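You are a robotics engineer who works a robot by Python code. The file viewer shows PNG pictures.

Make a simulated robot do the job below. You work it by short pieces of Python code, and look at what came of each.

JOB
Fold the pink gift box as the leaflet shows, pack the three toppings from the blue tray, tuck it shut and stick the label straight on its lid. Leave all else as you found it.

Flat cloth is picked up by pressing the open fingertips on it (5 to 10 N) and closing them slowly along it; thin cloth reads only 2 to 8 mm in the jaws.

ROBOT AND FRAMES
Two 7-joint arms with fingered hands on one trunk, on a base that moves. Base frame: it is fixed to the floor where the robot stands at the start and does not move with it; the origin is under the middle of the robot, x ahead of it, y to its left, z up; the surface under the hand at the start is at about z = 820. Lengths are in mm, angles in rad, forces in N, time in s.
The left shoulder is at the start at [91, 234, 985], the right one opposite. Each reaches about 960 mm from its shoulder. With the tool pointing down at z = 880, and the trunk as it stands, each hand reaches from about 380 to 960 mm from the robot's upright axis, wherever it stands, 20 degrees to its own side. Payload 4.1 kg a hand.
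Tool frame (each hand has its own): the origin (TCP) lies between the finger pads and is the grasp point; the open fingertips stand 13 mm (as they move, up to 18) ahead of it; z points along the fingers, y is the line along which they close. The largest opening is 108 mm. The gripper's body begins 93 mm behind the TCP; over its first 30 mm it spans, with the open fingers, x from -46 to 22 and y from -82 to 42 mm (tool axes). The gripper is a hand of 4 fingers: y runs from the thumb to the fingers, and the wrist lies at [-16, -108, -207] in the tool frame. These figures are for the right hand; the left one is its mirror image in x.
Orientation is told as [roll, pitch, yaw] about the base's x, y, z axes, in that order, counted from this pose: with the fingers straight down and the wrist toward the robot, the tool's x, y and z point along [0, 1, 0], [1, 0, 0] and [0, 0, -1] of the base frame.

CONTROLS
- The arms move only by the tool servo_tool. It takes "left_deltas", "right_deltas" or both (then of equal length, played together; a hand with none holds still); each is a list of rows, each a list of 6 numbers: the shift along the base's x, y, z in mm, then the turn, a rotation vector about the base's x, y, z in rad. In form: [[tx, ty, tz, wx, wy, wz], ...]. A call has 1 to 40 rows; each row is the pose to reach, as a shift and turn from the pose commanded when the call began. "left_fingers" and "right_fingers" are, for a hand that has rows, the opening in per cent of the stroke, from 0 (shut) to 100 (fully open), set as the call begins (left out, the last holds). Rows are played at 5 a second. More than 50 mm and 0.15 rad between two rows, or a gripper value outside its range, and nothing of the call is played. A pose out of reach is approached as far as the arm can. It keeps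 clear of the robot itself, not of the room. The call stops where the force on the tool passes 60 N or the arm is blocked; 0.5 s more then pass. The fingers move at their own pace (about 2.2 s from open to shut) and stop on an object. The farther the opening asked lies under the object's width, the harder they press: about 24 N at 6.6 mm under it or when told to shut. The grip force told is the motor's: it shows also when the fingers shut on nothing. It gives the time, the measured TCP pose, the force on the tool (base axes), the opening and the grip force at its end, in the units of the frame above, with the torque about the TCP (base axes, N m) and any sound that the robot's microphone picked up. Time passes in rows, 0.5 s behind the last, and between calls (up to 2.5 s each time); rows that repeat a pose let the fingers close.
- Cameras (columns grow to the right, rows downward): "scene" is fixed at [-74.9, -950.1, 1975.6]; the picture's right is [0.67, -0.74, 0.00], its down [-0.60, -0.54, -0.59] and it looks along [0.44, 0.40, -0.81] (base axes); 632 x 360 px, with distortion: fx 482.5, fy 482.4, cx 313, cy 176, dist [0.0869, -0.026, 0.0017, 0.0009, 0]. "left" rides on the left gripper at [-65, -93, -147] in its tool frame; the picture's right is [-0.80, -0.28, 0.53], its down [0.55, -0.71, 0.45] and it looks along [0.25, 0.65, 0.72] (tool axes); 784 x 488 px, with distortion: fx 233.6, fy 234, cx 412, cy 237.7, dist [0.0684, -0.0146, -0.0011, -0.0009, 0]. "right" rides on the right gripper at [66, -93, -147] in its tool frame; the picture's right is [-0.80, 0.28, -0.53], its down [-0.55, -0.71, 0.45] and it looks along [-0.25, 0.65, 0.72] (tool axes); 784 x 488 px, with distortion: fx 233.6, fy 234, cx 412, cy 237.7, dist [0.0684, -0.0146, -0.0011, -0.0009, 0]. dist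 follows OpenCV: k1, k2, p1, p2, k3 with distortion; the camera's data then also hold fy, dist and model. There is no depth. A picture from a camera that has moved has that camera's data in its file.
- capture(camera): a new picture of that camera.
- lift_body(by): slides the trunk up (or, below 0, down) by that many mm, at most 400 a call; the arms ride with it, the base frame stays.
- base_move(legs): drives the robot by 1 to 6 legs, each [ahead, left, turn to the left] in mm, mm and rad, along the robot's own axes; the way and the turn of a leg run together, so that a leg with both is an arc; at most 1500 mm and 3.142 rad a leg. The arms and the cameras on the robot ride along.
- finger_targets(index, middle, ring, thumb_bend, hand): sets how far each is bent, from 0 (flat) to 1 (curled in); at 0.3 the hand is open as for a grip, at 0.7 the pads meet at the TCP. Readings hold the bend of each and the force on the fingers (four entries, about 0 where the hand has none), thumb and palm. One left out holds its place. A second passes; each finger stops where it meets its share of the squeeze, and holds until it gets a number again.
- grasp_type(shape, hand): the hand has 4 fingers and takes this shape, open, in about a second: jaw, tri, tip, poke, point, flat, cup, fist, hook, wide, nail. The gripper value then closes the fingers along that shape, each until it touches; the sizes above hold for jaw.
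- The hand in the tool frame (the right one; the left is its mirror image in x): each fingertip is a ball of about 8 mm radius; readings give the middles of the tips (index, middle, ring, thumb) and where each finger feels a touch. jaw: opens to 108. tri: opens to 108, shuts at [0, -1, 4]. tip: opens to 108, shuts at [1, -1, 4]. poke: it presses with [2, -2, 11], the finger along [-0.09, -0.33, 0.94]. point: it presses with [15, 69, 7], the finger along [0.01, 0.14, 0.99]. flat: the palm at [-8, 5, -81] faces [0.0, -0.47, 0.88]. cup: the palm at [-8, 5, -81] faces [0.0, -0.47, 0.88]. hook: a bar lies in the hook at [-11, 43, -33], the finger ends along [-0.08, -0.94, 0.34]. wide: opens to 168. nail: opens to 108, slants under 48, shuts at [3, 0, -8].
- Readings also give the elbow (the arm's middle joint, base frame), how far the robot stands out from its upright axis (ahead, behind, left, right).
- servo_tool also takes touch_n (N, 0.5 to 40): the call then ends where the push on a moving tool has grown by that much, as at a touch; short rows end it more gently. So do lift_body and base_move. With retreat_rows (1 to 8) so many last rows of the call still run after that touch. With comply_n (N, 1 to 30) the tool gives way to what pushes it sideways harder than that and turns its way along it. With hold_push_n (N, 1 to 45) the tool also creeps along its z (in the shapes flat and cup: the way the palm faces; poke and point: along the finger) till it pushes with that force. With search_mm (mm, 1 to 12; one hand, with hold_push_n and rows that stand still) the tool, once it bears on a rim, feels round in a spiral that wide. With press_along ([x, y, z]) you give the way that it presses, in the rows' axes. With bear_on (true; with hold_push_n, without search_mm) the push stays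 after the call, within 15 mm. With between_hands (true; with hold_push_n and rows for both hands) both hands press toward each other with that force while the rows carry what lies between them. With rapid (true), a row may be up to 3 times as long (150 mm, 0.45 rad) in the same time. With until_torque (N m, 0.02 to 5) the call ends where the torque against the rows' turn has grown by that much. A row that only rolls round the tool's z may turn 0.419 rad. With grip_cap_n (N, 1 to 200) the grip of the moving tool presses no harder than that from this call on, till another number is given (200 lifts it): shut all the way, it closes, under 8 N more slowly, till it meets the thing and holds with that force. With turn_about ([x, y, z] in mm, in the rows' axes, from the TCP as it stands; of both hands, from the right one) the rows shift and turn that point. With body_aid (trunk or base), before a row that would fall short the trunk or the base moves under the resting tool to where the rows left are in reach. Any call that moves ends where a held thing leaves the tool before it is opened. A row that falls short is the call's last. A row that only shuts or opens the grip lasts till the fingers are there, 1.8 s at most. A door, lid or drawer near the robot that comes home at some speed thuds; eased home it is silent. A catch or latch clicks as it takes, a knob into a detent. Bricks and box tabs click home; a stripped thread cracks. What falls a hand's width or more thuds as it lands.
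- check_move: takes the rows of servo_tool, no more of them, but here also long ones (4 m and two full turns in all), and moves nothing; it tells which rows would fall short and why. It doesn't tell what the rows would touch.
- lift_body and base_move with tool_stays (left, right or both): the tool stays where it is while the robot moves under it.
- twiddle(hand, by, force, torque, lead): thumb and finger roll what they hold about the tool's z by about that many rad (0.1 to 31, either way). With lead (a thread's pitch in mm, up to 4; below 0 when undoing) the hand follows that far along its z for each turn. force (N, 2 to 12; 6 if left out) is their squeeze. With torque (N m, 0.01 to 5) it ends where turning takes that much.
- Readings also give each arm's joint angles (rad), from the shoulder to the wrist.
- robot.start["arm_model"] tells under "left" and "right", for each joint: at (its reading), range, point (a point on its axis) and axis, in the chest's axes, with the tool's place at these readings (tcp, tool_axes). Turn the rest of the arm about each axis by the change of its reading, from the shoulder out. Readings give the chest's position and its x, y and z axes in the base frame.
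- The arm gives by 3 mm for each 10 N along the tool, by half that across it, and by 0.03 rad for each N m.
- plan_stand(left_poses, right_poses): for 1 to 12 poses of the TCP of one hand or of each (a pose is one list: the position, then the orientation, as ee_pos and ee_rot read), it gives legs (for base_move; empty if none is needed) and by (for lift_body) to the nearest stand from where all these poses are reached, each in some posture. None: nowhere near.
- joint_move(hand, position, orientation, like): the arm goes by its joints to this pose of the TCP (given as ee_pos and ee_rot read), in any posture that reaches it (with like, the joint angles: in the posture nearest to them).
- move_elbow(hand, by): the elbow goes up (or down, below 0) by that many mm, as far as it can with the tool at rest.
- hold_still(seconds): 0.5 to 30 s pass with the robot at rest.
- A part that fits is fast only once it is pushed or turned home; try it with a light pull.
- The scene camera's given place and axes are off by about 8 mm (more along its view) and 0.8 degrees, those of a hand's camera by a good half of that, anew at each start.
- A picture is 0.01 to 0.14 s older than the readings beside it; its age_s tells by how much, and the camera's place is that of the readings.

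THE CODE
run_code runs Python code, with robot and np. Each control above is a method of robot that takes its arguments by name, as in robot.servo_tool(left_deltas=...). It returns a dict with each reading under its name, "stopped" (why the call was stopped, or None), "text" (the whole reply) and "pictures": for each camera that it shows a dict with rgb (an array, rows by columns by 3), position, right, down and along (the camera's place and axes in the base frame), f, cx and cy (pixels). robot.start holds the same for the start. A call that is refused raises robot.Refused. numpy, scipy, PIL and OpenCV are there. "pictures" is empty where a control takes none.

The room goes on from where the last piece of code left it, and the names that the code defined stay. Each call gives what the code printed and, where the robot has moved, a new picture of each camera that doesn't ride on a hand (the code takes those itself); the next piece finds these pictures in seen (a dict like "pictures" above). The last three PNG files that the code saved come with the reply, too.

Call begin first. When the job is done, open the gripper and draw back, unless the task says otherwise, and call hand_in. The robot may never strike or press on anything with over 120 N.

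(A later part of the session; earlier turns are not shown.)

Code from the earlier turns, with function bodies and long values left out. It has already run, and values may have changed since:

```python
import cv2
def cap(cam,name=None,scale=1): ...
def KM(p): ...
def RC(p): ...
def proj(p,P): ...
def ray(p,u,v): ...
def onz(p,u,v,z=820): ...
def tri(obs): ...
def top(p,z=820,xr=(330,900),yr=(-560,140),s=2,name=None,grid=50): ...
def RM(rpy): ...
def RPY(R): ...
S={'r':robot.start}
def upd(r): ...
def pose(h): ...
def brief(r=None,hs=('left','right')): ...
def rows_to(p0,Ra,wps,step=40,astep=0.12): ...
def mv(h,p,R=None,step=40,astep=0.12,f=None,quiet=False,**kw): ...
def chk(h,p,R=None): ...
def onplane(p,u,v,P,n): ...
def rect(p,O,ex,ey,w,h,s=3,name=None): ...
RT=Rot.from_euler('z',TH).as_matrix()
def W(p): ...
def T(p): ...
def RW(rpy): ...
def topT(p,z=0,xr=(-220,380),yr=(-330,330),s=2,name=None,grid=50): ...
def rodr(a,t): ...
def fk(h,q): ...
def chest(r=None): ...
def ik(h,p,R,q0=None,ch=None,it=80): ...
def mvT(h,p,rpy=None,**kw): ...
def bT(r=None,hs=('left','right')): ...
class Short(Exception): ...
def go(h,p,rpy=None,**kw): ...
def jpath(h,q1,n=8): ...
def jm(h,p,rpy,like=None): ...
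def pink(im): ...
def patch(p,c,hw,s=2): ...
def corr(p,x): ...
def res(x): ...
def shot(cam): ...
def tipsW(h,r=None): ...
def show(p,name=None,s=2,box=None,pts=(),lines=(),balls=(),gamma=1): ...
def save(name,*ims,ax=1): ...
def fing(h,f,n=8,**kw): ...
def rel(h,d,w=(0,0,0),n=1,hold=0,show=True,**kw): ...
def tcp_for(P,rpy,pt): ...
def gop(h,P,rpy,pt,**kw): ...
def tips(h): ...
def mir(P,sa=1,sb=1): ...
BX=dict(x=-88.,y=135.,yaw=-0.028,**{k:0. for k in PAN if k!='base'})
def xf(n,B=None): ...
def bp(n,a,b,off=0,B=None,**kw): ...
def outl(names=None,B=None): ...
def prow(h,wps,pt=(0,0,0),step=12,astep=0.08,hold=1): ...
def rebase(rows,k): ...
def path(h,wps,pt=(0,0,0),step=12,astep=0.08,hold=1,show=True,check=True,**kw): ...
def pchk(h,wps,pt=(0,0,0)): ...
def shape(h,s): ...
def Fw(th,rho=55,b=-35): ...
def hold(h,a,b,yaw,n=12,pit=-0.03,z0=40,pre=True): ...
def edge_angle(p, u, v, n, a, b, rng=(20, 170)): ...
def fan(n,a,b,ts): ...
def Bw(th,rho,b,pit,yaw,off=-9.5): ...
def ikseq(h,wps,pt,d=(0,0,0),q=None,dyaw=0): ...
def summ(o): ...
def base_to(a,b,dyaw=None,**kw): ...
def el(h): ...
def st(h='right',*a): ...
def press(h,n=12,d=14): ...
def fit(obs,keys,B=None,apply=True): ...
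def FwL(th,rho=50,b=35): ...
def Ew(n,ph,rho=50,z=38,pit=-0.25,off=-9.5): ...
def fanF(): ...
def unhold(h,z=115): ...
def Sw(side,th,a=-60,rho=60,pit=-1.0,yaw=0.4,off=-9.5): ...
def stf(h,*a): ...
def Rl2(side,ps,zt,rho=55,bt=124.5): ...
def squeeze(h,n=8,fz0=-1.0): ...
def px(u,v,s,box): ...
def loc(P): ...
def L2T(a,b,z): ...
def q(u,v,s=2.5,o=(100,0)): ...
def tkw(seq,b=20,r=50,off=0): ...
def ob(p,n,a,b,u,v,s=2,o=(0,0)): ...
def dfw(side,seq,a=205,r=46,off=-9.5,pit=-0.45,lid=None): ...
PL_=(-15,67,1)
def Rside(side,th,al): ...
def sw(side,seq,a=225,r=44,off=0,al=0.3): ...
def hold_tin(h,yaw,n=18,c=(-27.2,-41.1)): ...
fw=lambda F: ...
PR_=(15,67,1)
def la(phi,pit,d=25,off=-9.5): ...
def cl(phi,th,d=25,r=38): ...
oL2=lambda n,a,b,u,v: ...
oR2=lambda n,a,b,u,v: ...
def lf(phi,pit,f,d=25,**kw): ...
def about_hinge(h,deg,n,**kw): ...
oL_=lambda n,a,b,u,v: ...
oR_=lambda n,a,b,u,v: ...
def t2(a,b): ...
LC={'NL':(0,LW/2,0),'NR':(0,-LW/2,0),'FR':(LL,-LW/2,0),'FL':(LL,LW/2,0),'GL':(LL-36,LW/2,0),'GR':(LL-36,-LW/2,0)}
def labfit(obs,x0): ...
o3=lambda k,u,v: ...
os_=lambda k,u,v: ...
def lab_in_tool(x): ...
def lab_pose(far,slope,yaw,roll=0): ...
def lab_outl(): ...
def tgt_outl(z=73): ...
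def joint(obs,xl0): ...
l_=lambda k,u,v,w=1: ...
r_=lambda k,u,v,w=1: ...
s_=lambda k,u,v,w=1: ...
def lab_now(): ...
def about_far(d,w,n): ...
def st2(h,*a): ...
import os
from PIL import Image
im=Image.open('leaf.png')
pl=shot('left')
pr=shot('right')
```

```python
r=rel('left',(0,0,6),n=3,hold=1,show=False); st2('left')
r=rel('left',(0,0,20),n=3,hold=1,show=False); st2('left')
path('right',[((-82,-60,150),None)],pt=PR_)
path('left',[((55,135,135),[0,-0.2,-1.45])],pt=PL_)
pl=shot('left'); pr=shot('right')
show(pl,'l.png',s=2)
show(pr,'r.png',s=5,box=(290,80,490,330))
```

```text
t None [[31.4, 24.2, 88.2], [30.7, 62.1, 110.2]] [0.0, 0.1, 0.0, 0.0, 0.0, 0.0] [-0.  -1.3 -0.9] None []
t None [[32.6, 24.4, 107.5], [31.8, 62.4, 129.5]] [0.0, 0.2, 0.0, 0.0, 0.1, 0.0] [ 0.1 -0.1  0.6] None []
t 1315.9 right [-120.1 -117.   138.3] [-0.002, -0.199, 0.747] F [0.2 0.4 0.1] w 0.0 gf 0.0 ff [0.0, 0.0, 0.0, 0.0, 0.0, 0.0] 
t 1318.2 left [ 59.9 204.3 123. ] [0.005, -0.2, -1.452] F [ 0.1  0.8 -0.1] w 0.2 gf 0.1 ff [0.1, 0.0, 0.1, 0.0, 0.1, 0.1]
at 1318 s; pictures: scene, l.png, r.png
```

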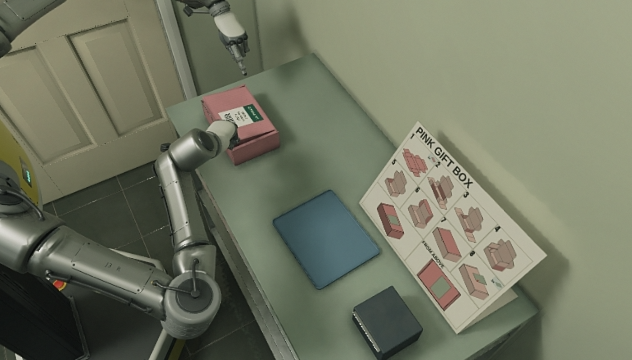

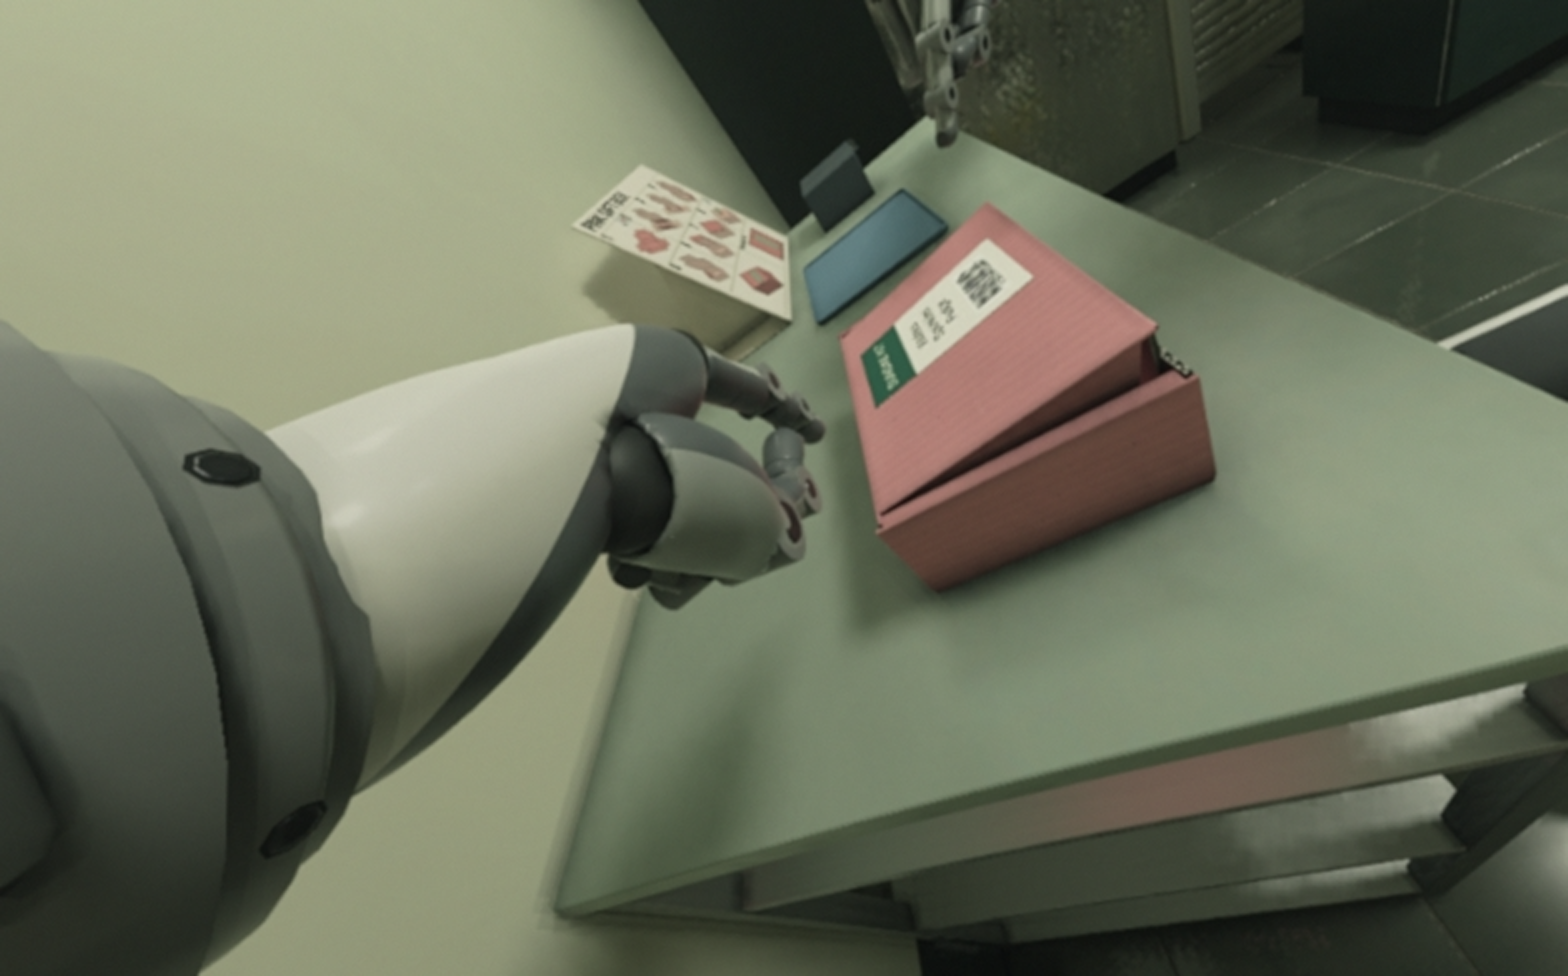

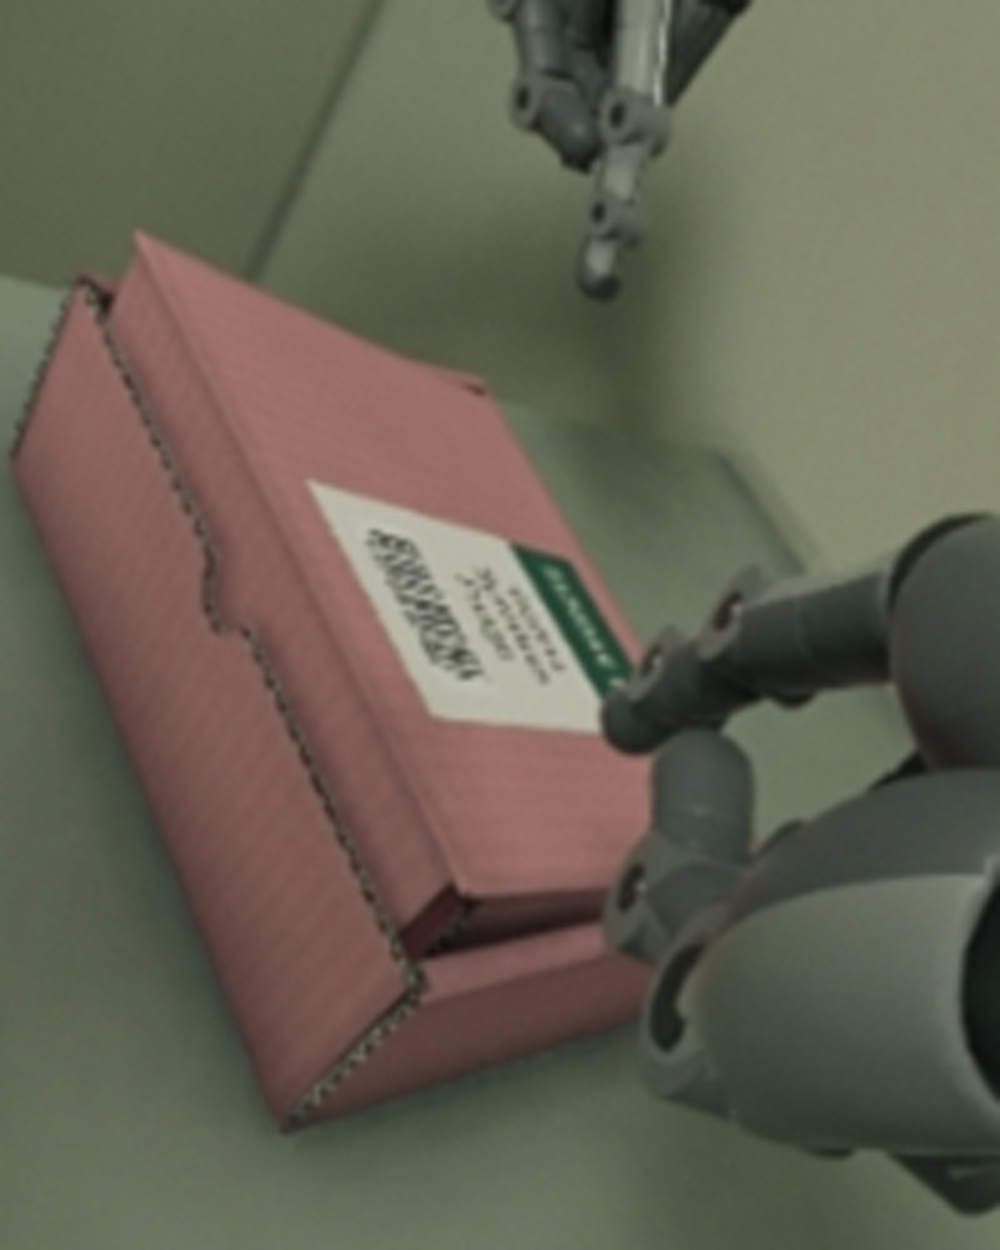

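```python
show(pl,'l.png',s=6,box=(410,90,620,300))
```

```text
at 1318 s; pictures: l.png
```

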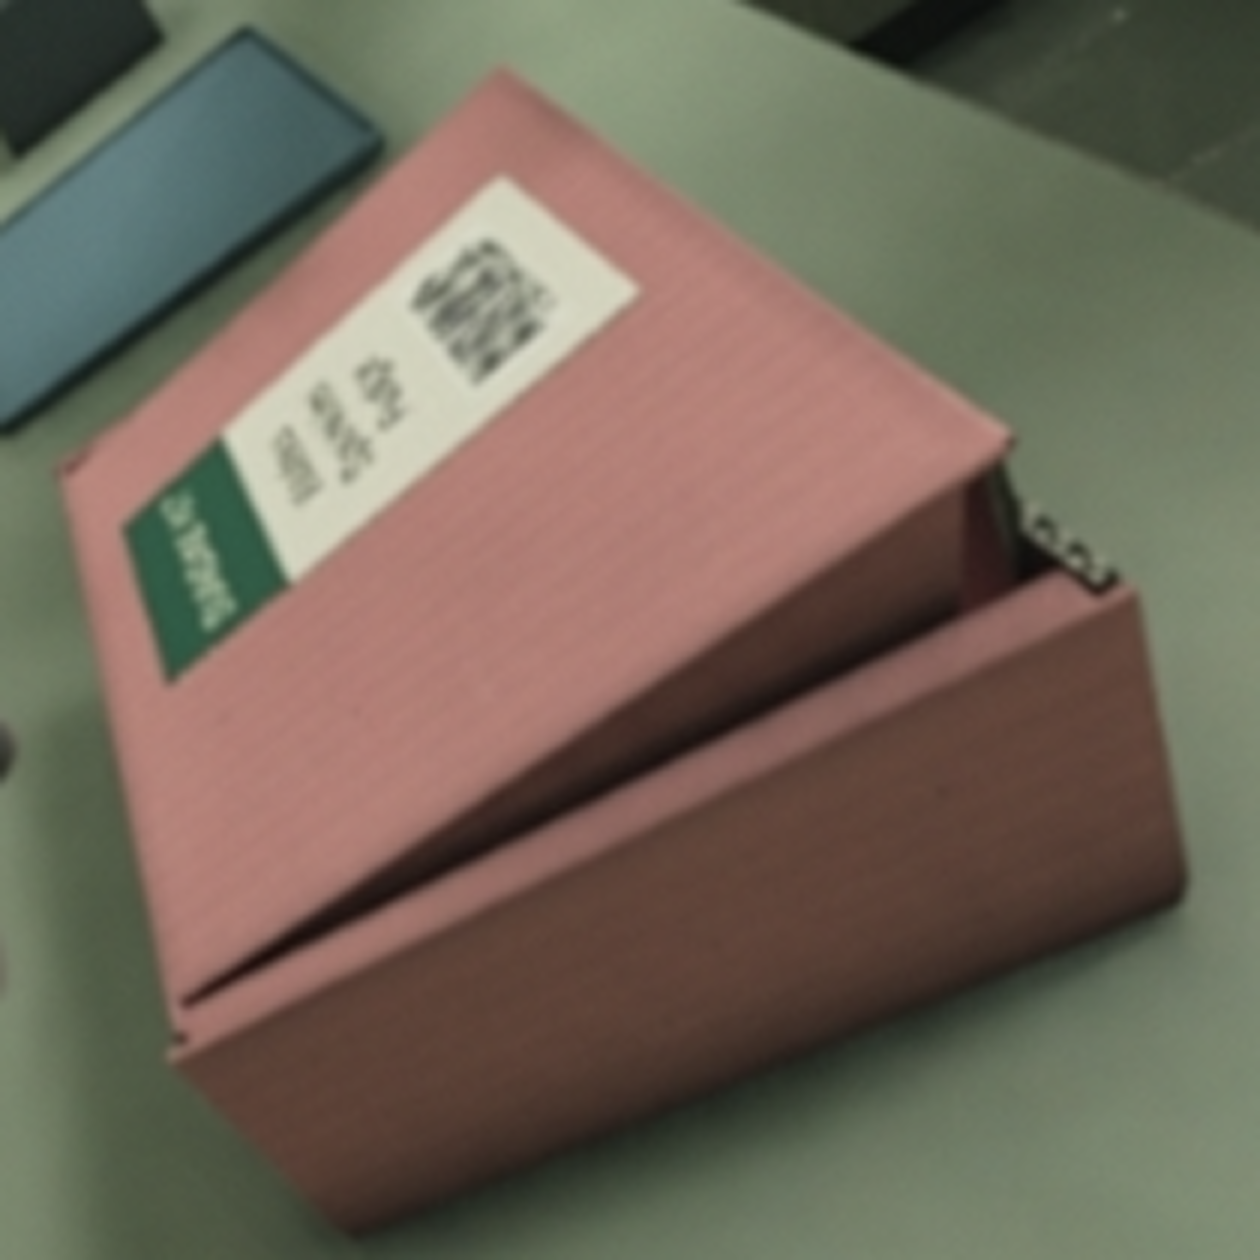

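```python
def nrm(p,u,v):
    d=ray(p,u,v);z=d@p['along'];return np.array([d@p['right']/z,d@p['down']/z])
def lidrect(p,cor,s,o,name,k=4):
    # cor: dict label corners in zoomed pixels
    src=np.array([nrm(p,(cor[n][0]+.5)/s-.5+o[0],(cor[n][1]+.5)/s-.5+o[1]) for n in('NL','NR','FR','FL')])
    dst=np.array([LC[n][:2] for n in('NL','NR','FR','FL')],float)
    Hh=cv2.getPerspectiveTransform(dst.astype(np.float32),src.astype(np.float32))
    aa,bb=np.meshgrid(np.arange(100,-100,-1/k),np.arange(160,-130,-1/k),indexing='ij')
    q=np.stack([aa,bb,np.ones_like(aa)],-1)@Hh.T;q=q[...,:2]/q[...,2:]
    P=np.array(p['position'])+300*(np.array(p['along'])+q[...,:1]*np.array(p['right'])+q[...,1:]*np.array(p['down']))
    uv=proj(p,P.reshape(-1,3)).reshape(*aa.shape,2).astype(np.float32)
    im=cv2.remap(p['rgb'],uv[...,0],uv[...,1],cv2.INTER_CUBIC)
    for a_ in range(-100,101,25): cv2.line(im,(0,(100-a_)*k),(im.shape[1],(100-a_)*k),(0,255,255),1)
    for b_ in range(-125,161,25): cv2.line(im,((160-b_)*k,0),((160-b_)*k,im.shape[0]),(0,255,255),1)
    Image.fromarray(im).save(name)
lidrect(pl,{'NR':(503,174),'NL':(641,290),'FL':(170,686),'FR':(121,525)},6,(410,90),'a.png')
```

```text
at 1318 s; pictures: a.png
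```

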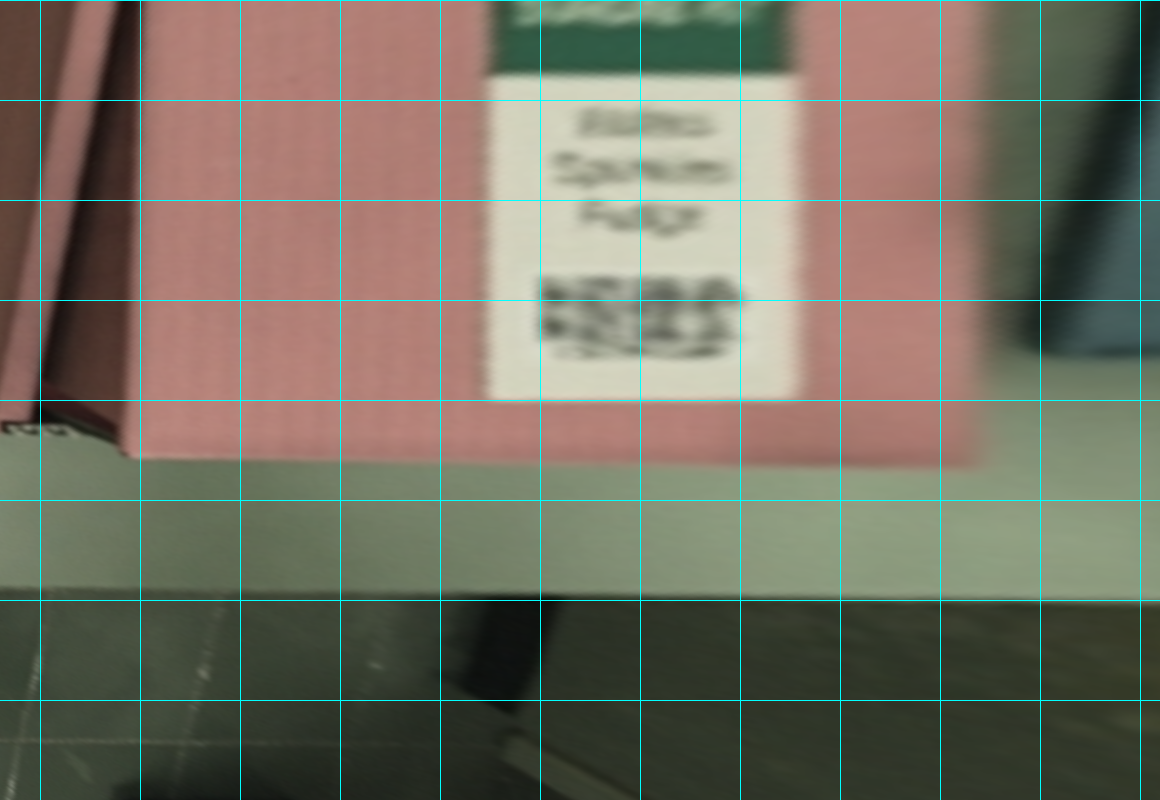

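```python
def st3(h,*a):
    r=S['r'];print(*a,'tip',tips(h)[0].round(1).tolist(),'f',r[h+'_finger forces'][0],(np.array(r[h+'_contact_force'])@RT).round(1),r['stopped'] or '',[l for l in r['text'].split('\n') if any(k in l.lower() for k in('click','sound','heard'))] or '')
path('right',[((-80,42,125),None),((-80,42,106),None)],pt=PR_,step=10)
st3('right')
r=rel('right',(0,0,-16),n=8,hold=2,show=False); st3('right')
for i in range(11):
    r=rel('right',(0,0,-1.2),n=1,hold=2,show=False); st3('right')
    if r['right_finger forces'][0]>4.5: break
pl=shot('left'); pr=shot('right')
show(pl,'l.png',s=6,box=(410,90,620,300))
print(r['text'])
```

```text
t 1321.8 right [-118.1  -12.5   93.6] [-0.001, -0.2, 0.75] F [0.  0.6 0.3] w 0.0 gf 0.0 ff [0.1, 0.1, 0.0, 0.0, 0.1, 0.0] 
tip [-79.4, 43.9, 107.0] f 0.1 [0.  0.6 0.3]  
tip [-79.4, 41.6, 91.6] f 0.6 [-0.3 -0.1  0.5]  
tip [-81.1, 42.0, 91.3] f 0.5 [-0.6  0.6  0.8]  
tip [-78.3, 41.8, 90.7] f 0.6 [0.5 0.2 0.9]  
tip [-81.1, 42.0, 87.7] f 0.7 [ 0.2 -0.   0.5]  
tip [-80.5, 41.8, 86.6] f 0.7 [ 1.9 -0.1  1.1]  
tip [-79.6, 42.7, 87.7] f 0.5 [0.  1.5 0. ]  
tip [-79.2, 41.3, 84.5] f 0.7 [1.3 0.6 0.8]  
tip [-79.5, 43.4, 82.8] f 0.7 [-0.5 -0.9 -0.2]  
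tip [-80.7, 42.6, 81.4] f 0.5 [-0.9 -0.3  0.3]  
tip [-79.8, 41.6, 82.2] f 0.8 [ 0.  -0.7  0.3]  
tip [-79.5, 40.0, 79.1] f 0.8 [-1.   0.5  0.1]  
tip [-79.3, 40.4, 78.1] f 0.8 [ 0.6 -0.9  0.7]  
clock: 1333.3
left_ee_pos: [650.1, 19.9, 942.8]
left_ee_rot: [0.005, -0.199, -1.763]
left_contact_force: [0.0, -0.2, 0.4]
left_mean force: [0.18, 0.04, -0.26]
left_moment: [-0.04, -0.01, 0.01]
left_grip_width: 0.2
left_grasp_force: 0.1
left_shape: point
left_bend: [0.28, 0.99, 1.0, 0.99]
left_finger forces: [0.1, 0.0, 0.0, 0.0, 0.1, 0.0]
left_fingertips: [[-15.3, 66.9, 0.0], [11.3, -8.5, -61.3], [27.0, -9.9, -68.0], [-11.3, 34.1, -28.8]]
left_joint angles: [1.517, 0.867, -2.147, 0.934, 0.122, 1.042, 1.243]
left_elbow: [401.8, 302.7, 1239.7]
right_ee_pos: [413.8, -133.4, 884.1]
right_ee_rot: [-0.002, -0.202, 0.436]
right_contact_force: [0.3, -1.0, 0.7]
right_mean force: [-0.36, 0.07, 0.62]
right_moment: [0.02, -0.06, -0.01]
right_grip_width: 103.7
right_grasp_force: 0.1
right_shape: point
right_bend: [0.28, 0.99, 1.0, 1.0]
right_finger forces: [0.8, 0.1, 0.0, 0.0, 0.0, 0.0]
right_fingertips: [[13.7, 67.0, -0.6], [-10.9, -8.4, -60.7], [-27.2, -11.0, -67.0], [10.9, 35.7, -29.1]]
right_touch: [[14.1, 67.5, 5.6], -, -, -]
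right_joint angles: [0.801, 0.681, -1.133, 2.136, 0.403, -1.075, 0.852]
right_elbow: [78.4, -475.4, 1006.1]
right joints allow a turn about the tool's z of: [1.222, -4.189]
trunk travel left (down, up): [-708.0, 232.0]
robot x, y, heading: [-130.7, 32.2, -0.306]
stands out: [801.0, 289.0, 501.0, 489.0]
chest position: [-127.5, 31.9, 1201.1]
chest axes: [[0.9528, -0.3034, -0.0047], [0.3034, 0.9529, -0.0006], [0.0046, -0.0009, 1.0]]
at 1333 s; pictures: scene, l.png
```

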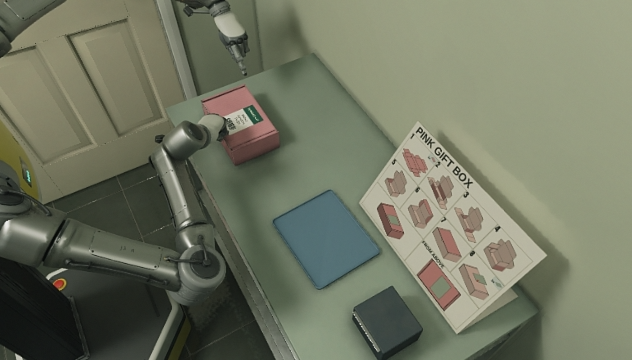

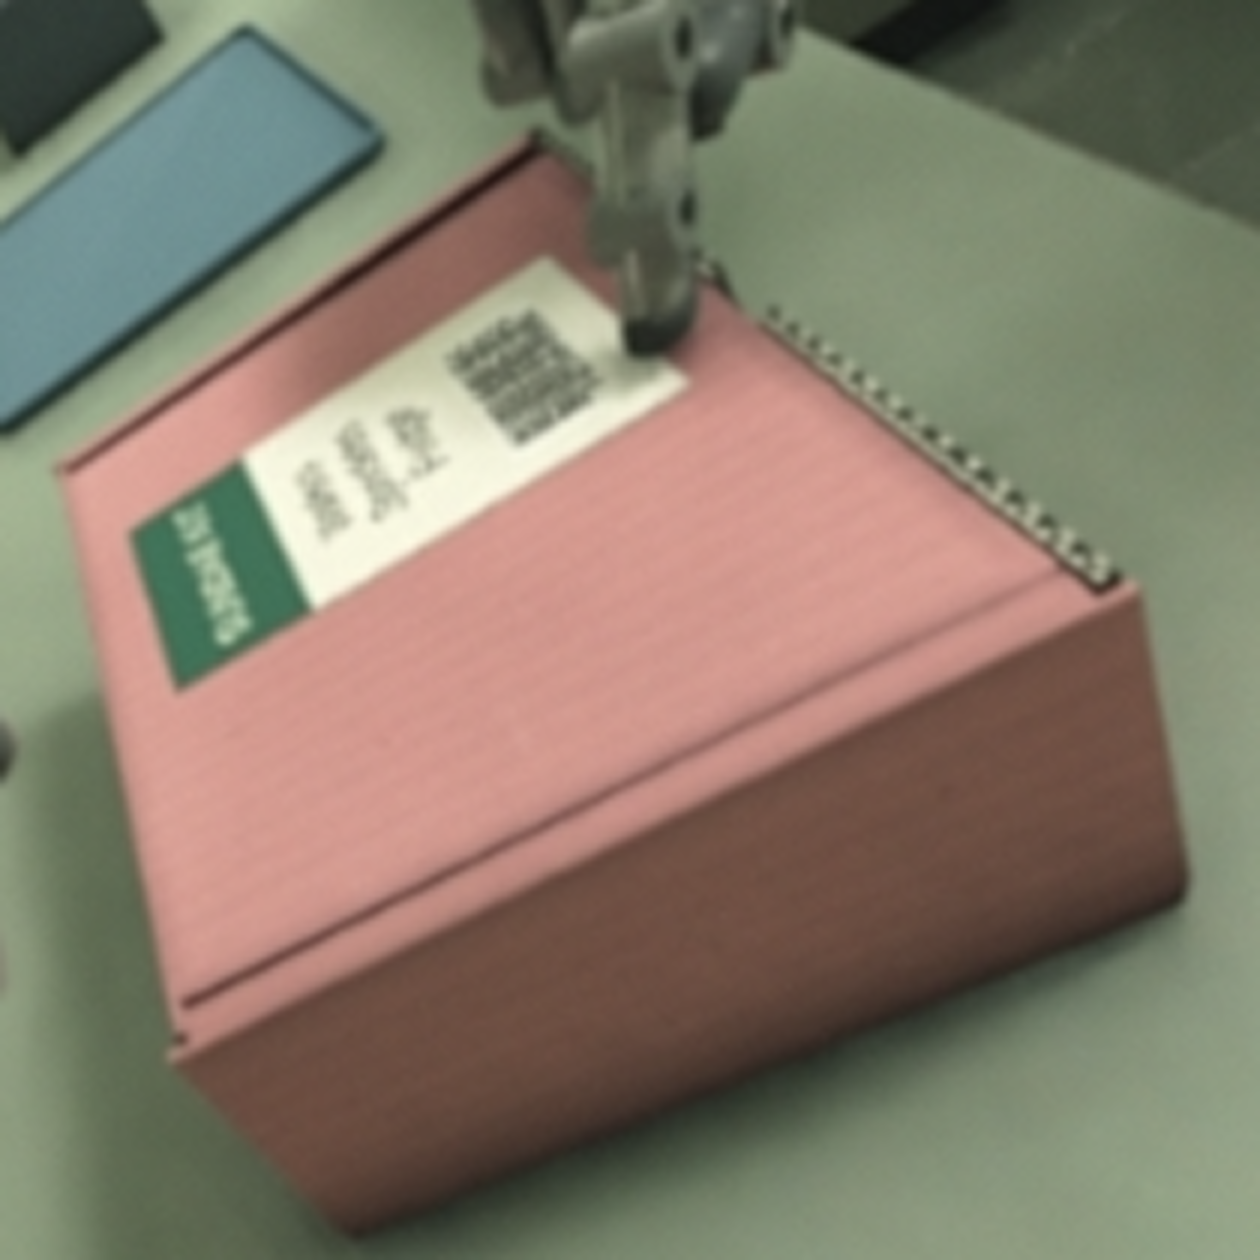

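```python
for i in range(9):
    r=rel('right',(0,0,-1.2),n=1,hold=3,show=False); st3('right',(np.array(r['right_mean force'])@RT).round(1))
    if r['right_finger forces'][0]>4.0: break
pl=shot('left'); pr=shot('right')
show(pl,'l.png',s=6,box=(410,90,620,300))
```

```text
[-0.2 -0.7  0.7] tip [-80.7, 43.7, 77.8] f 0.8 [ 1.2 -1.4  0.4]  
[ 0.2 -0.5  1. ] tip [-81.3, 43.8, 75.7] f 0.7 [ 0.2 -0.4  1.4]  
[ 0.1 -0.4  1.4] tip [-80.8, 42.9, 74.8] f 1.3 [ 0.1 -0.3  1.5]  
[-0.7 -0.6  2.5] tip [-78.8, 42.3, 76.2] f 1.7 [-0.7 -0.3  2.7]  
[ 0.4 -0.1  3.3] tip [-80.3, 41.3, 73.6] f 3.7 [-0.9  0.5  3.8]  
[0.3 0.3 4.2] tip [-79.2, 41.9, 74.0] f 4.6 [0.7 0.7 4.1]
at 1340 s; pictures: scene, l.png
```

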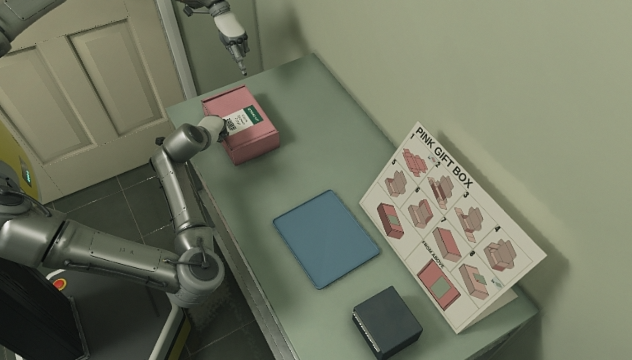

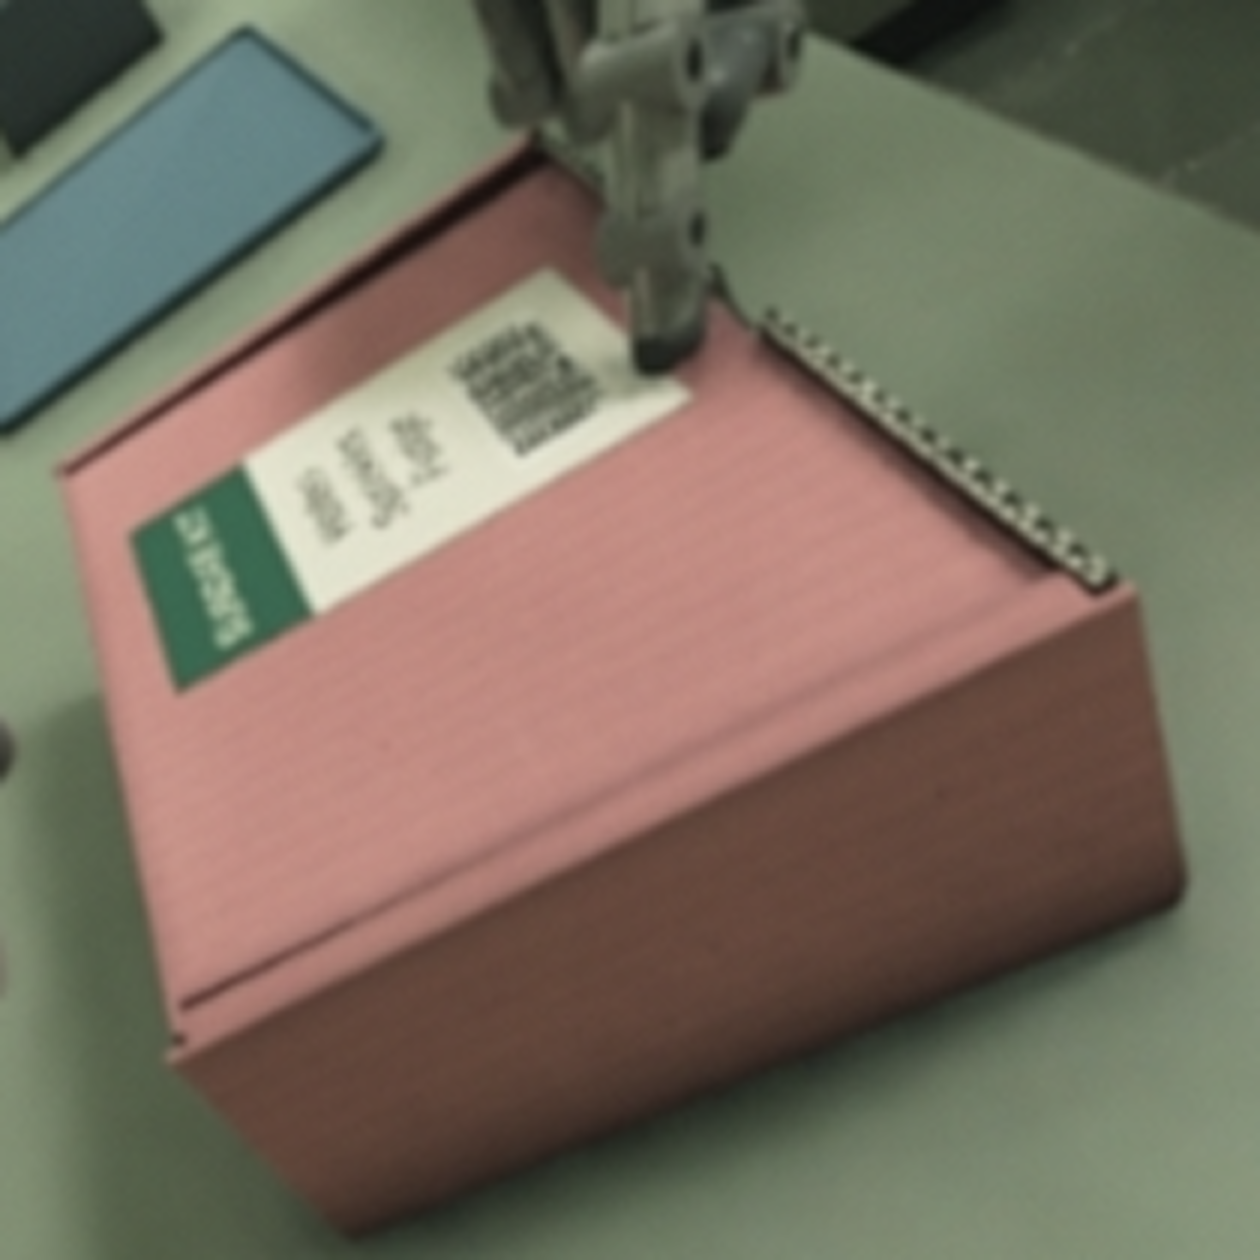

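```python
upd(robot.hold_still(seconds=3)); st3('right')
for i in range(7):
    r=rel('right',(0,0,2),n=2,hold=2,show=False); st3('right',(np.array(r['right_mean force'])@RT).round(1))
r=rel('right',(0,0,25),n=6,hold=2,show=False); st3('right')
pl=shot('left'); pr=shot('right')
show(pl,'l.png',s=6,box=(410,90,620,300))
```

```text
tip [-79.7, 43.6, 73.1] f 5.1 [1.  0.9 4.8]  
[0.4 0.6 3.4] tip [-80.0, 43.6, 75.0] f 4.1 [0.5 0.2 4.4]  
[-0.   0.4  1.4] tip [-80.3, 42.6, 74.2] f 1.4 [ 0.4 -0.4  0.5]  
[-0.3  0.4  0.6] tip [-78.4, 42.6, 77.1] f 0.5 [-0.2 -0.6  0.1]  
[-0.1 -0.3  0.5] tip [-80.6, 42.4, 77.6] f 0.8 [ 0.9 -0.6  1.6]  
[0.  0.  0.7] tip [-80.0, 42.7, 79.6] f 0.4 [-0.2  0.9 -0.4]  
[-0.3 -0.3  0.2] tip [-79.6, 42.4, 82.0] f 0.4 [-0.1  0.4 -0.1]  
[-0.3  0.1  0.4] tip [-78.9, 42.0, 84.9] f 0.3 [-0.7 -0.1  0.4]  
tip [-82.0, 42.4, 109.1] f 0.0 [ 0.9 -0.5 -0.1]
at 1351 s; pictures: scene, l.png
```

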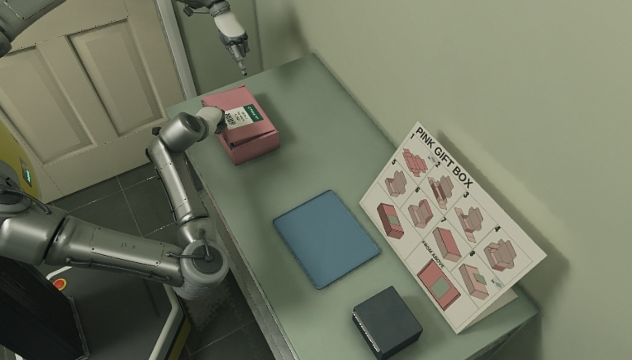

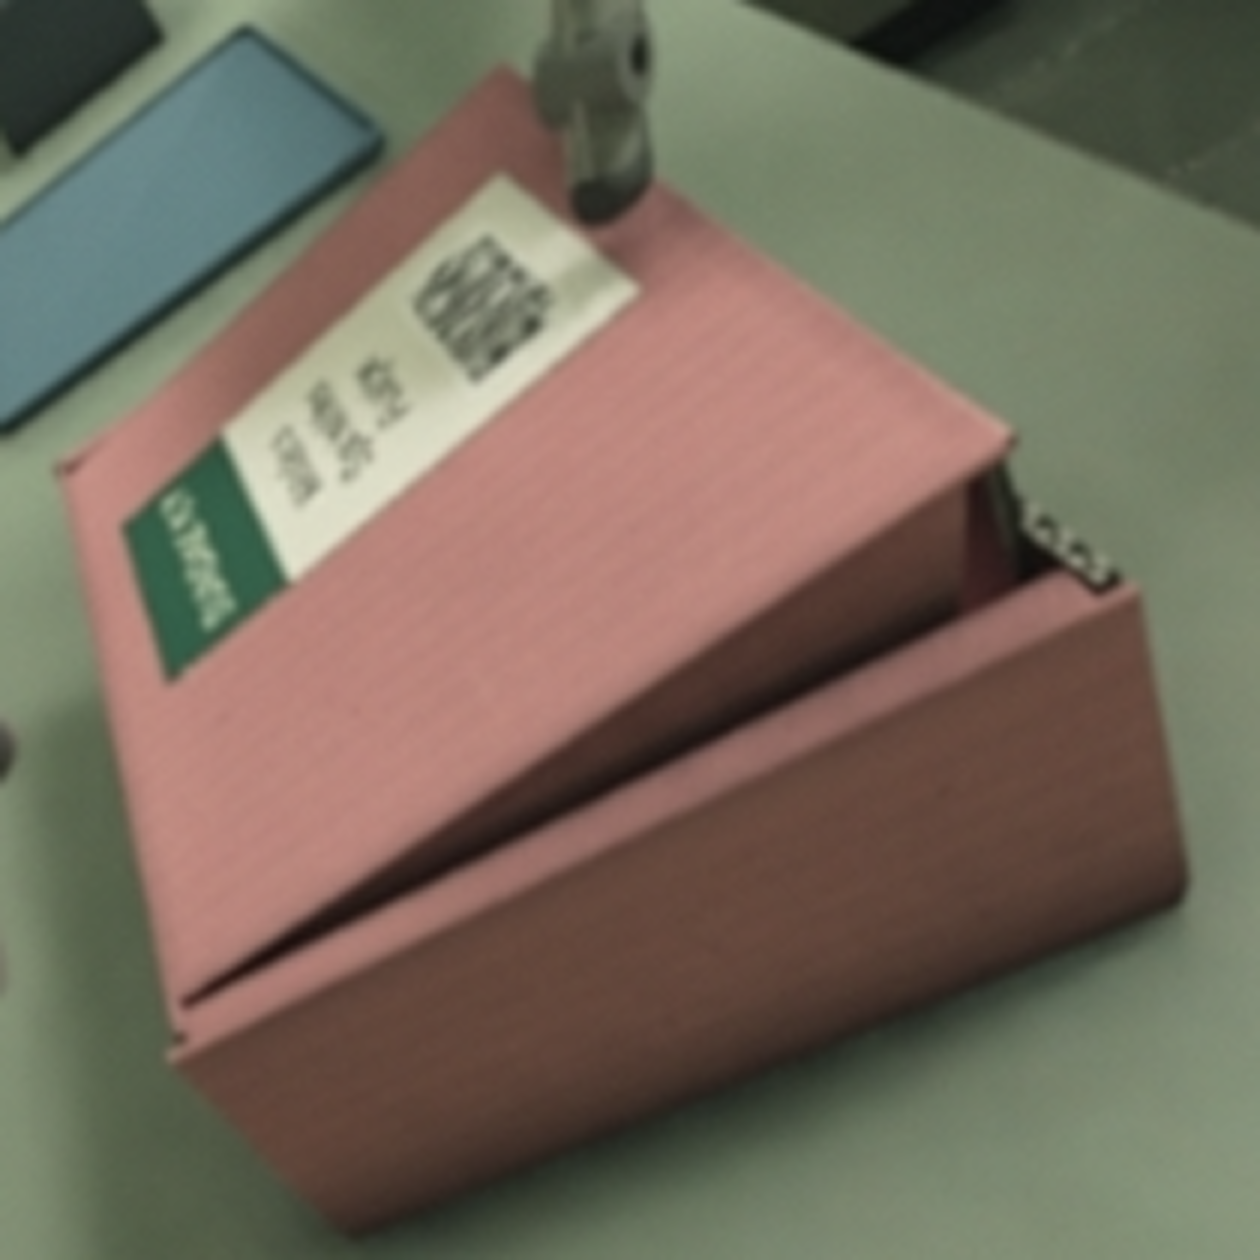

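```python
olds=[]
for nm_ in ['ob1','ob2','ob3']:
    for o__ in globals()[nm_]:
        if not any(o__[0] is q for q in olds): olds.append(o__[0]); print(nm_,len(olds)-1,T(np.array(o__[0]['position'])).round(0),o__[0]['rgb'].shape)
print('now',T(np.array(pl['position'])).round(0))
pics=[(k,T(np.array(v['position'])).round(0).tolist()) for k,v in globals().items() if isinstance(v,dict) and 'rgb' in v]
print(pics)
```

```text
ob1 0 [-15. 318. 246.] (488, 784, 3)
ob1 1 [-230.   90.   99.] (488, 784, 3)
ob2 2 [-329. -941. 1158.] (360, 632, 3)
ob3 3 [-15. 319. 245.] (488, 784, 3)
ob3 4 [-232.   88.   74.] (488, 784, 3)
ob3 5 [-329. -941. 1158.] (360, 632, 3)
now [-18. 320. 247.]
[('ps', [-329.0, -941.0, 1158.0]), ('pl', [-18.0, 320.0, 247.0]), ('pr', [-249.0, -42.0, 227.0]), ('pa', [7.0, -488.0, 364.0]), ('pb', [25.0, -617.0, 367.0]), ('ps2', [-333.0, -941.0, 1156.0]), ('ps3', [-333.0, -941.0, 1156.0]), ('pl2', [-54.0, 47.0, 314.0]), ('pr2', [-202.0, -322.0, 385.0]), ('p', [-129.0, -109.0, 203.0]), ('plc', [-99.0, 199.0, 316.0]), ('p0', [-245.0, -152.0, 253.0]), ('p1', [-177.0, -712.0, 374.0]), ('p2', [-243.0, -730.0, 245.0]), ('q2', [-305.0, 228.0, 143.0]), ('pL', [-40.0, 209.0, 195.0]), ('pR', [-197.0, -194.0, 283.0]), ('v1', [-102.0, -372.0, 310.0]), ('v2', [-24.0, -448.0, 282.0]), ('p3', [-251.0, 86.0, 60.0])]
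at 1351 s; pictures: none, as the robot has not moved
```

```python
show(olds[0],'a.png',s=6,box=(410,90,620,300))
show(olds[3],'b.png',s=6,box=(410,90,620,300))
show(olds[4],'c.png',s=1.6)
```

```text
at 1351 s; pictures: a.png, b.png, c.png
```

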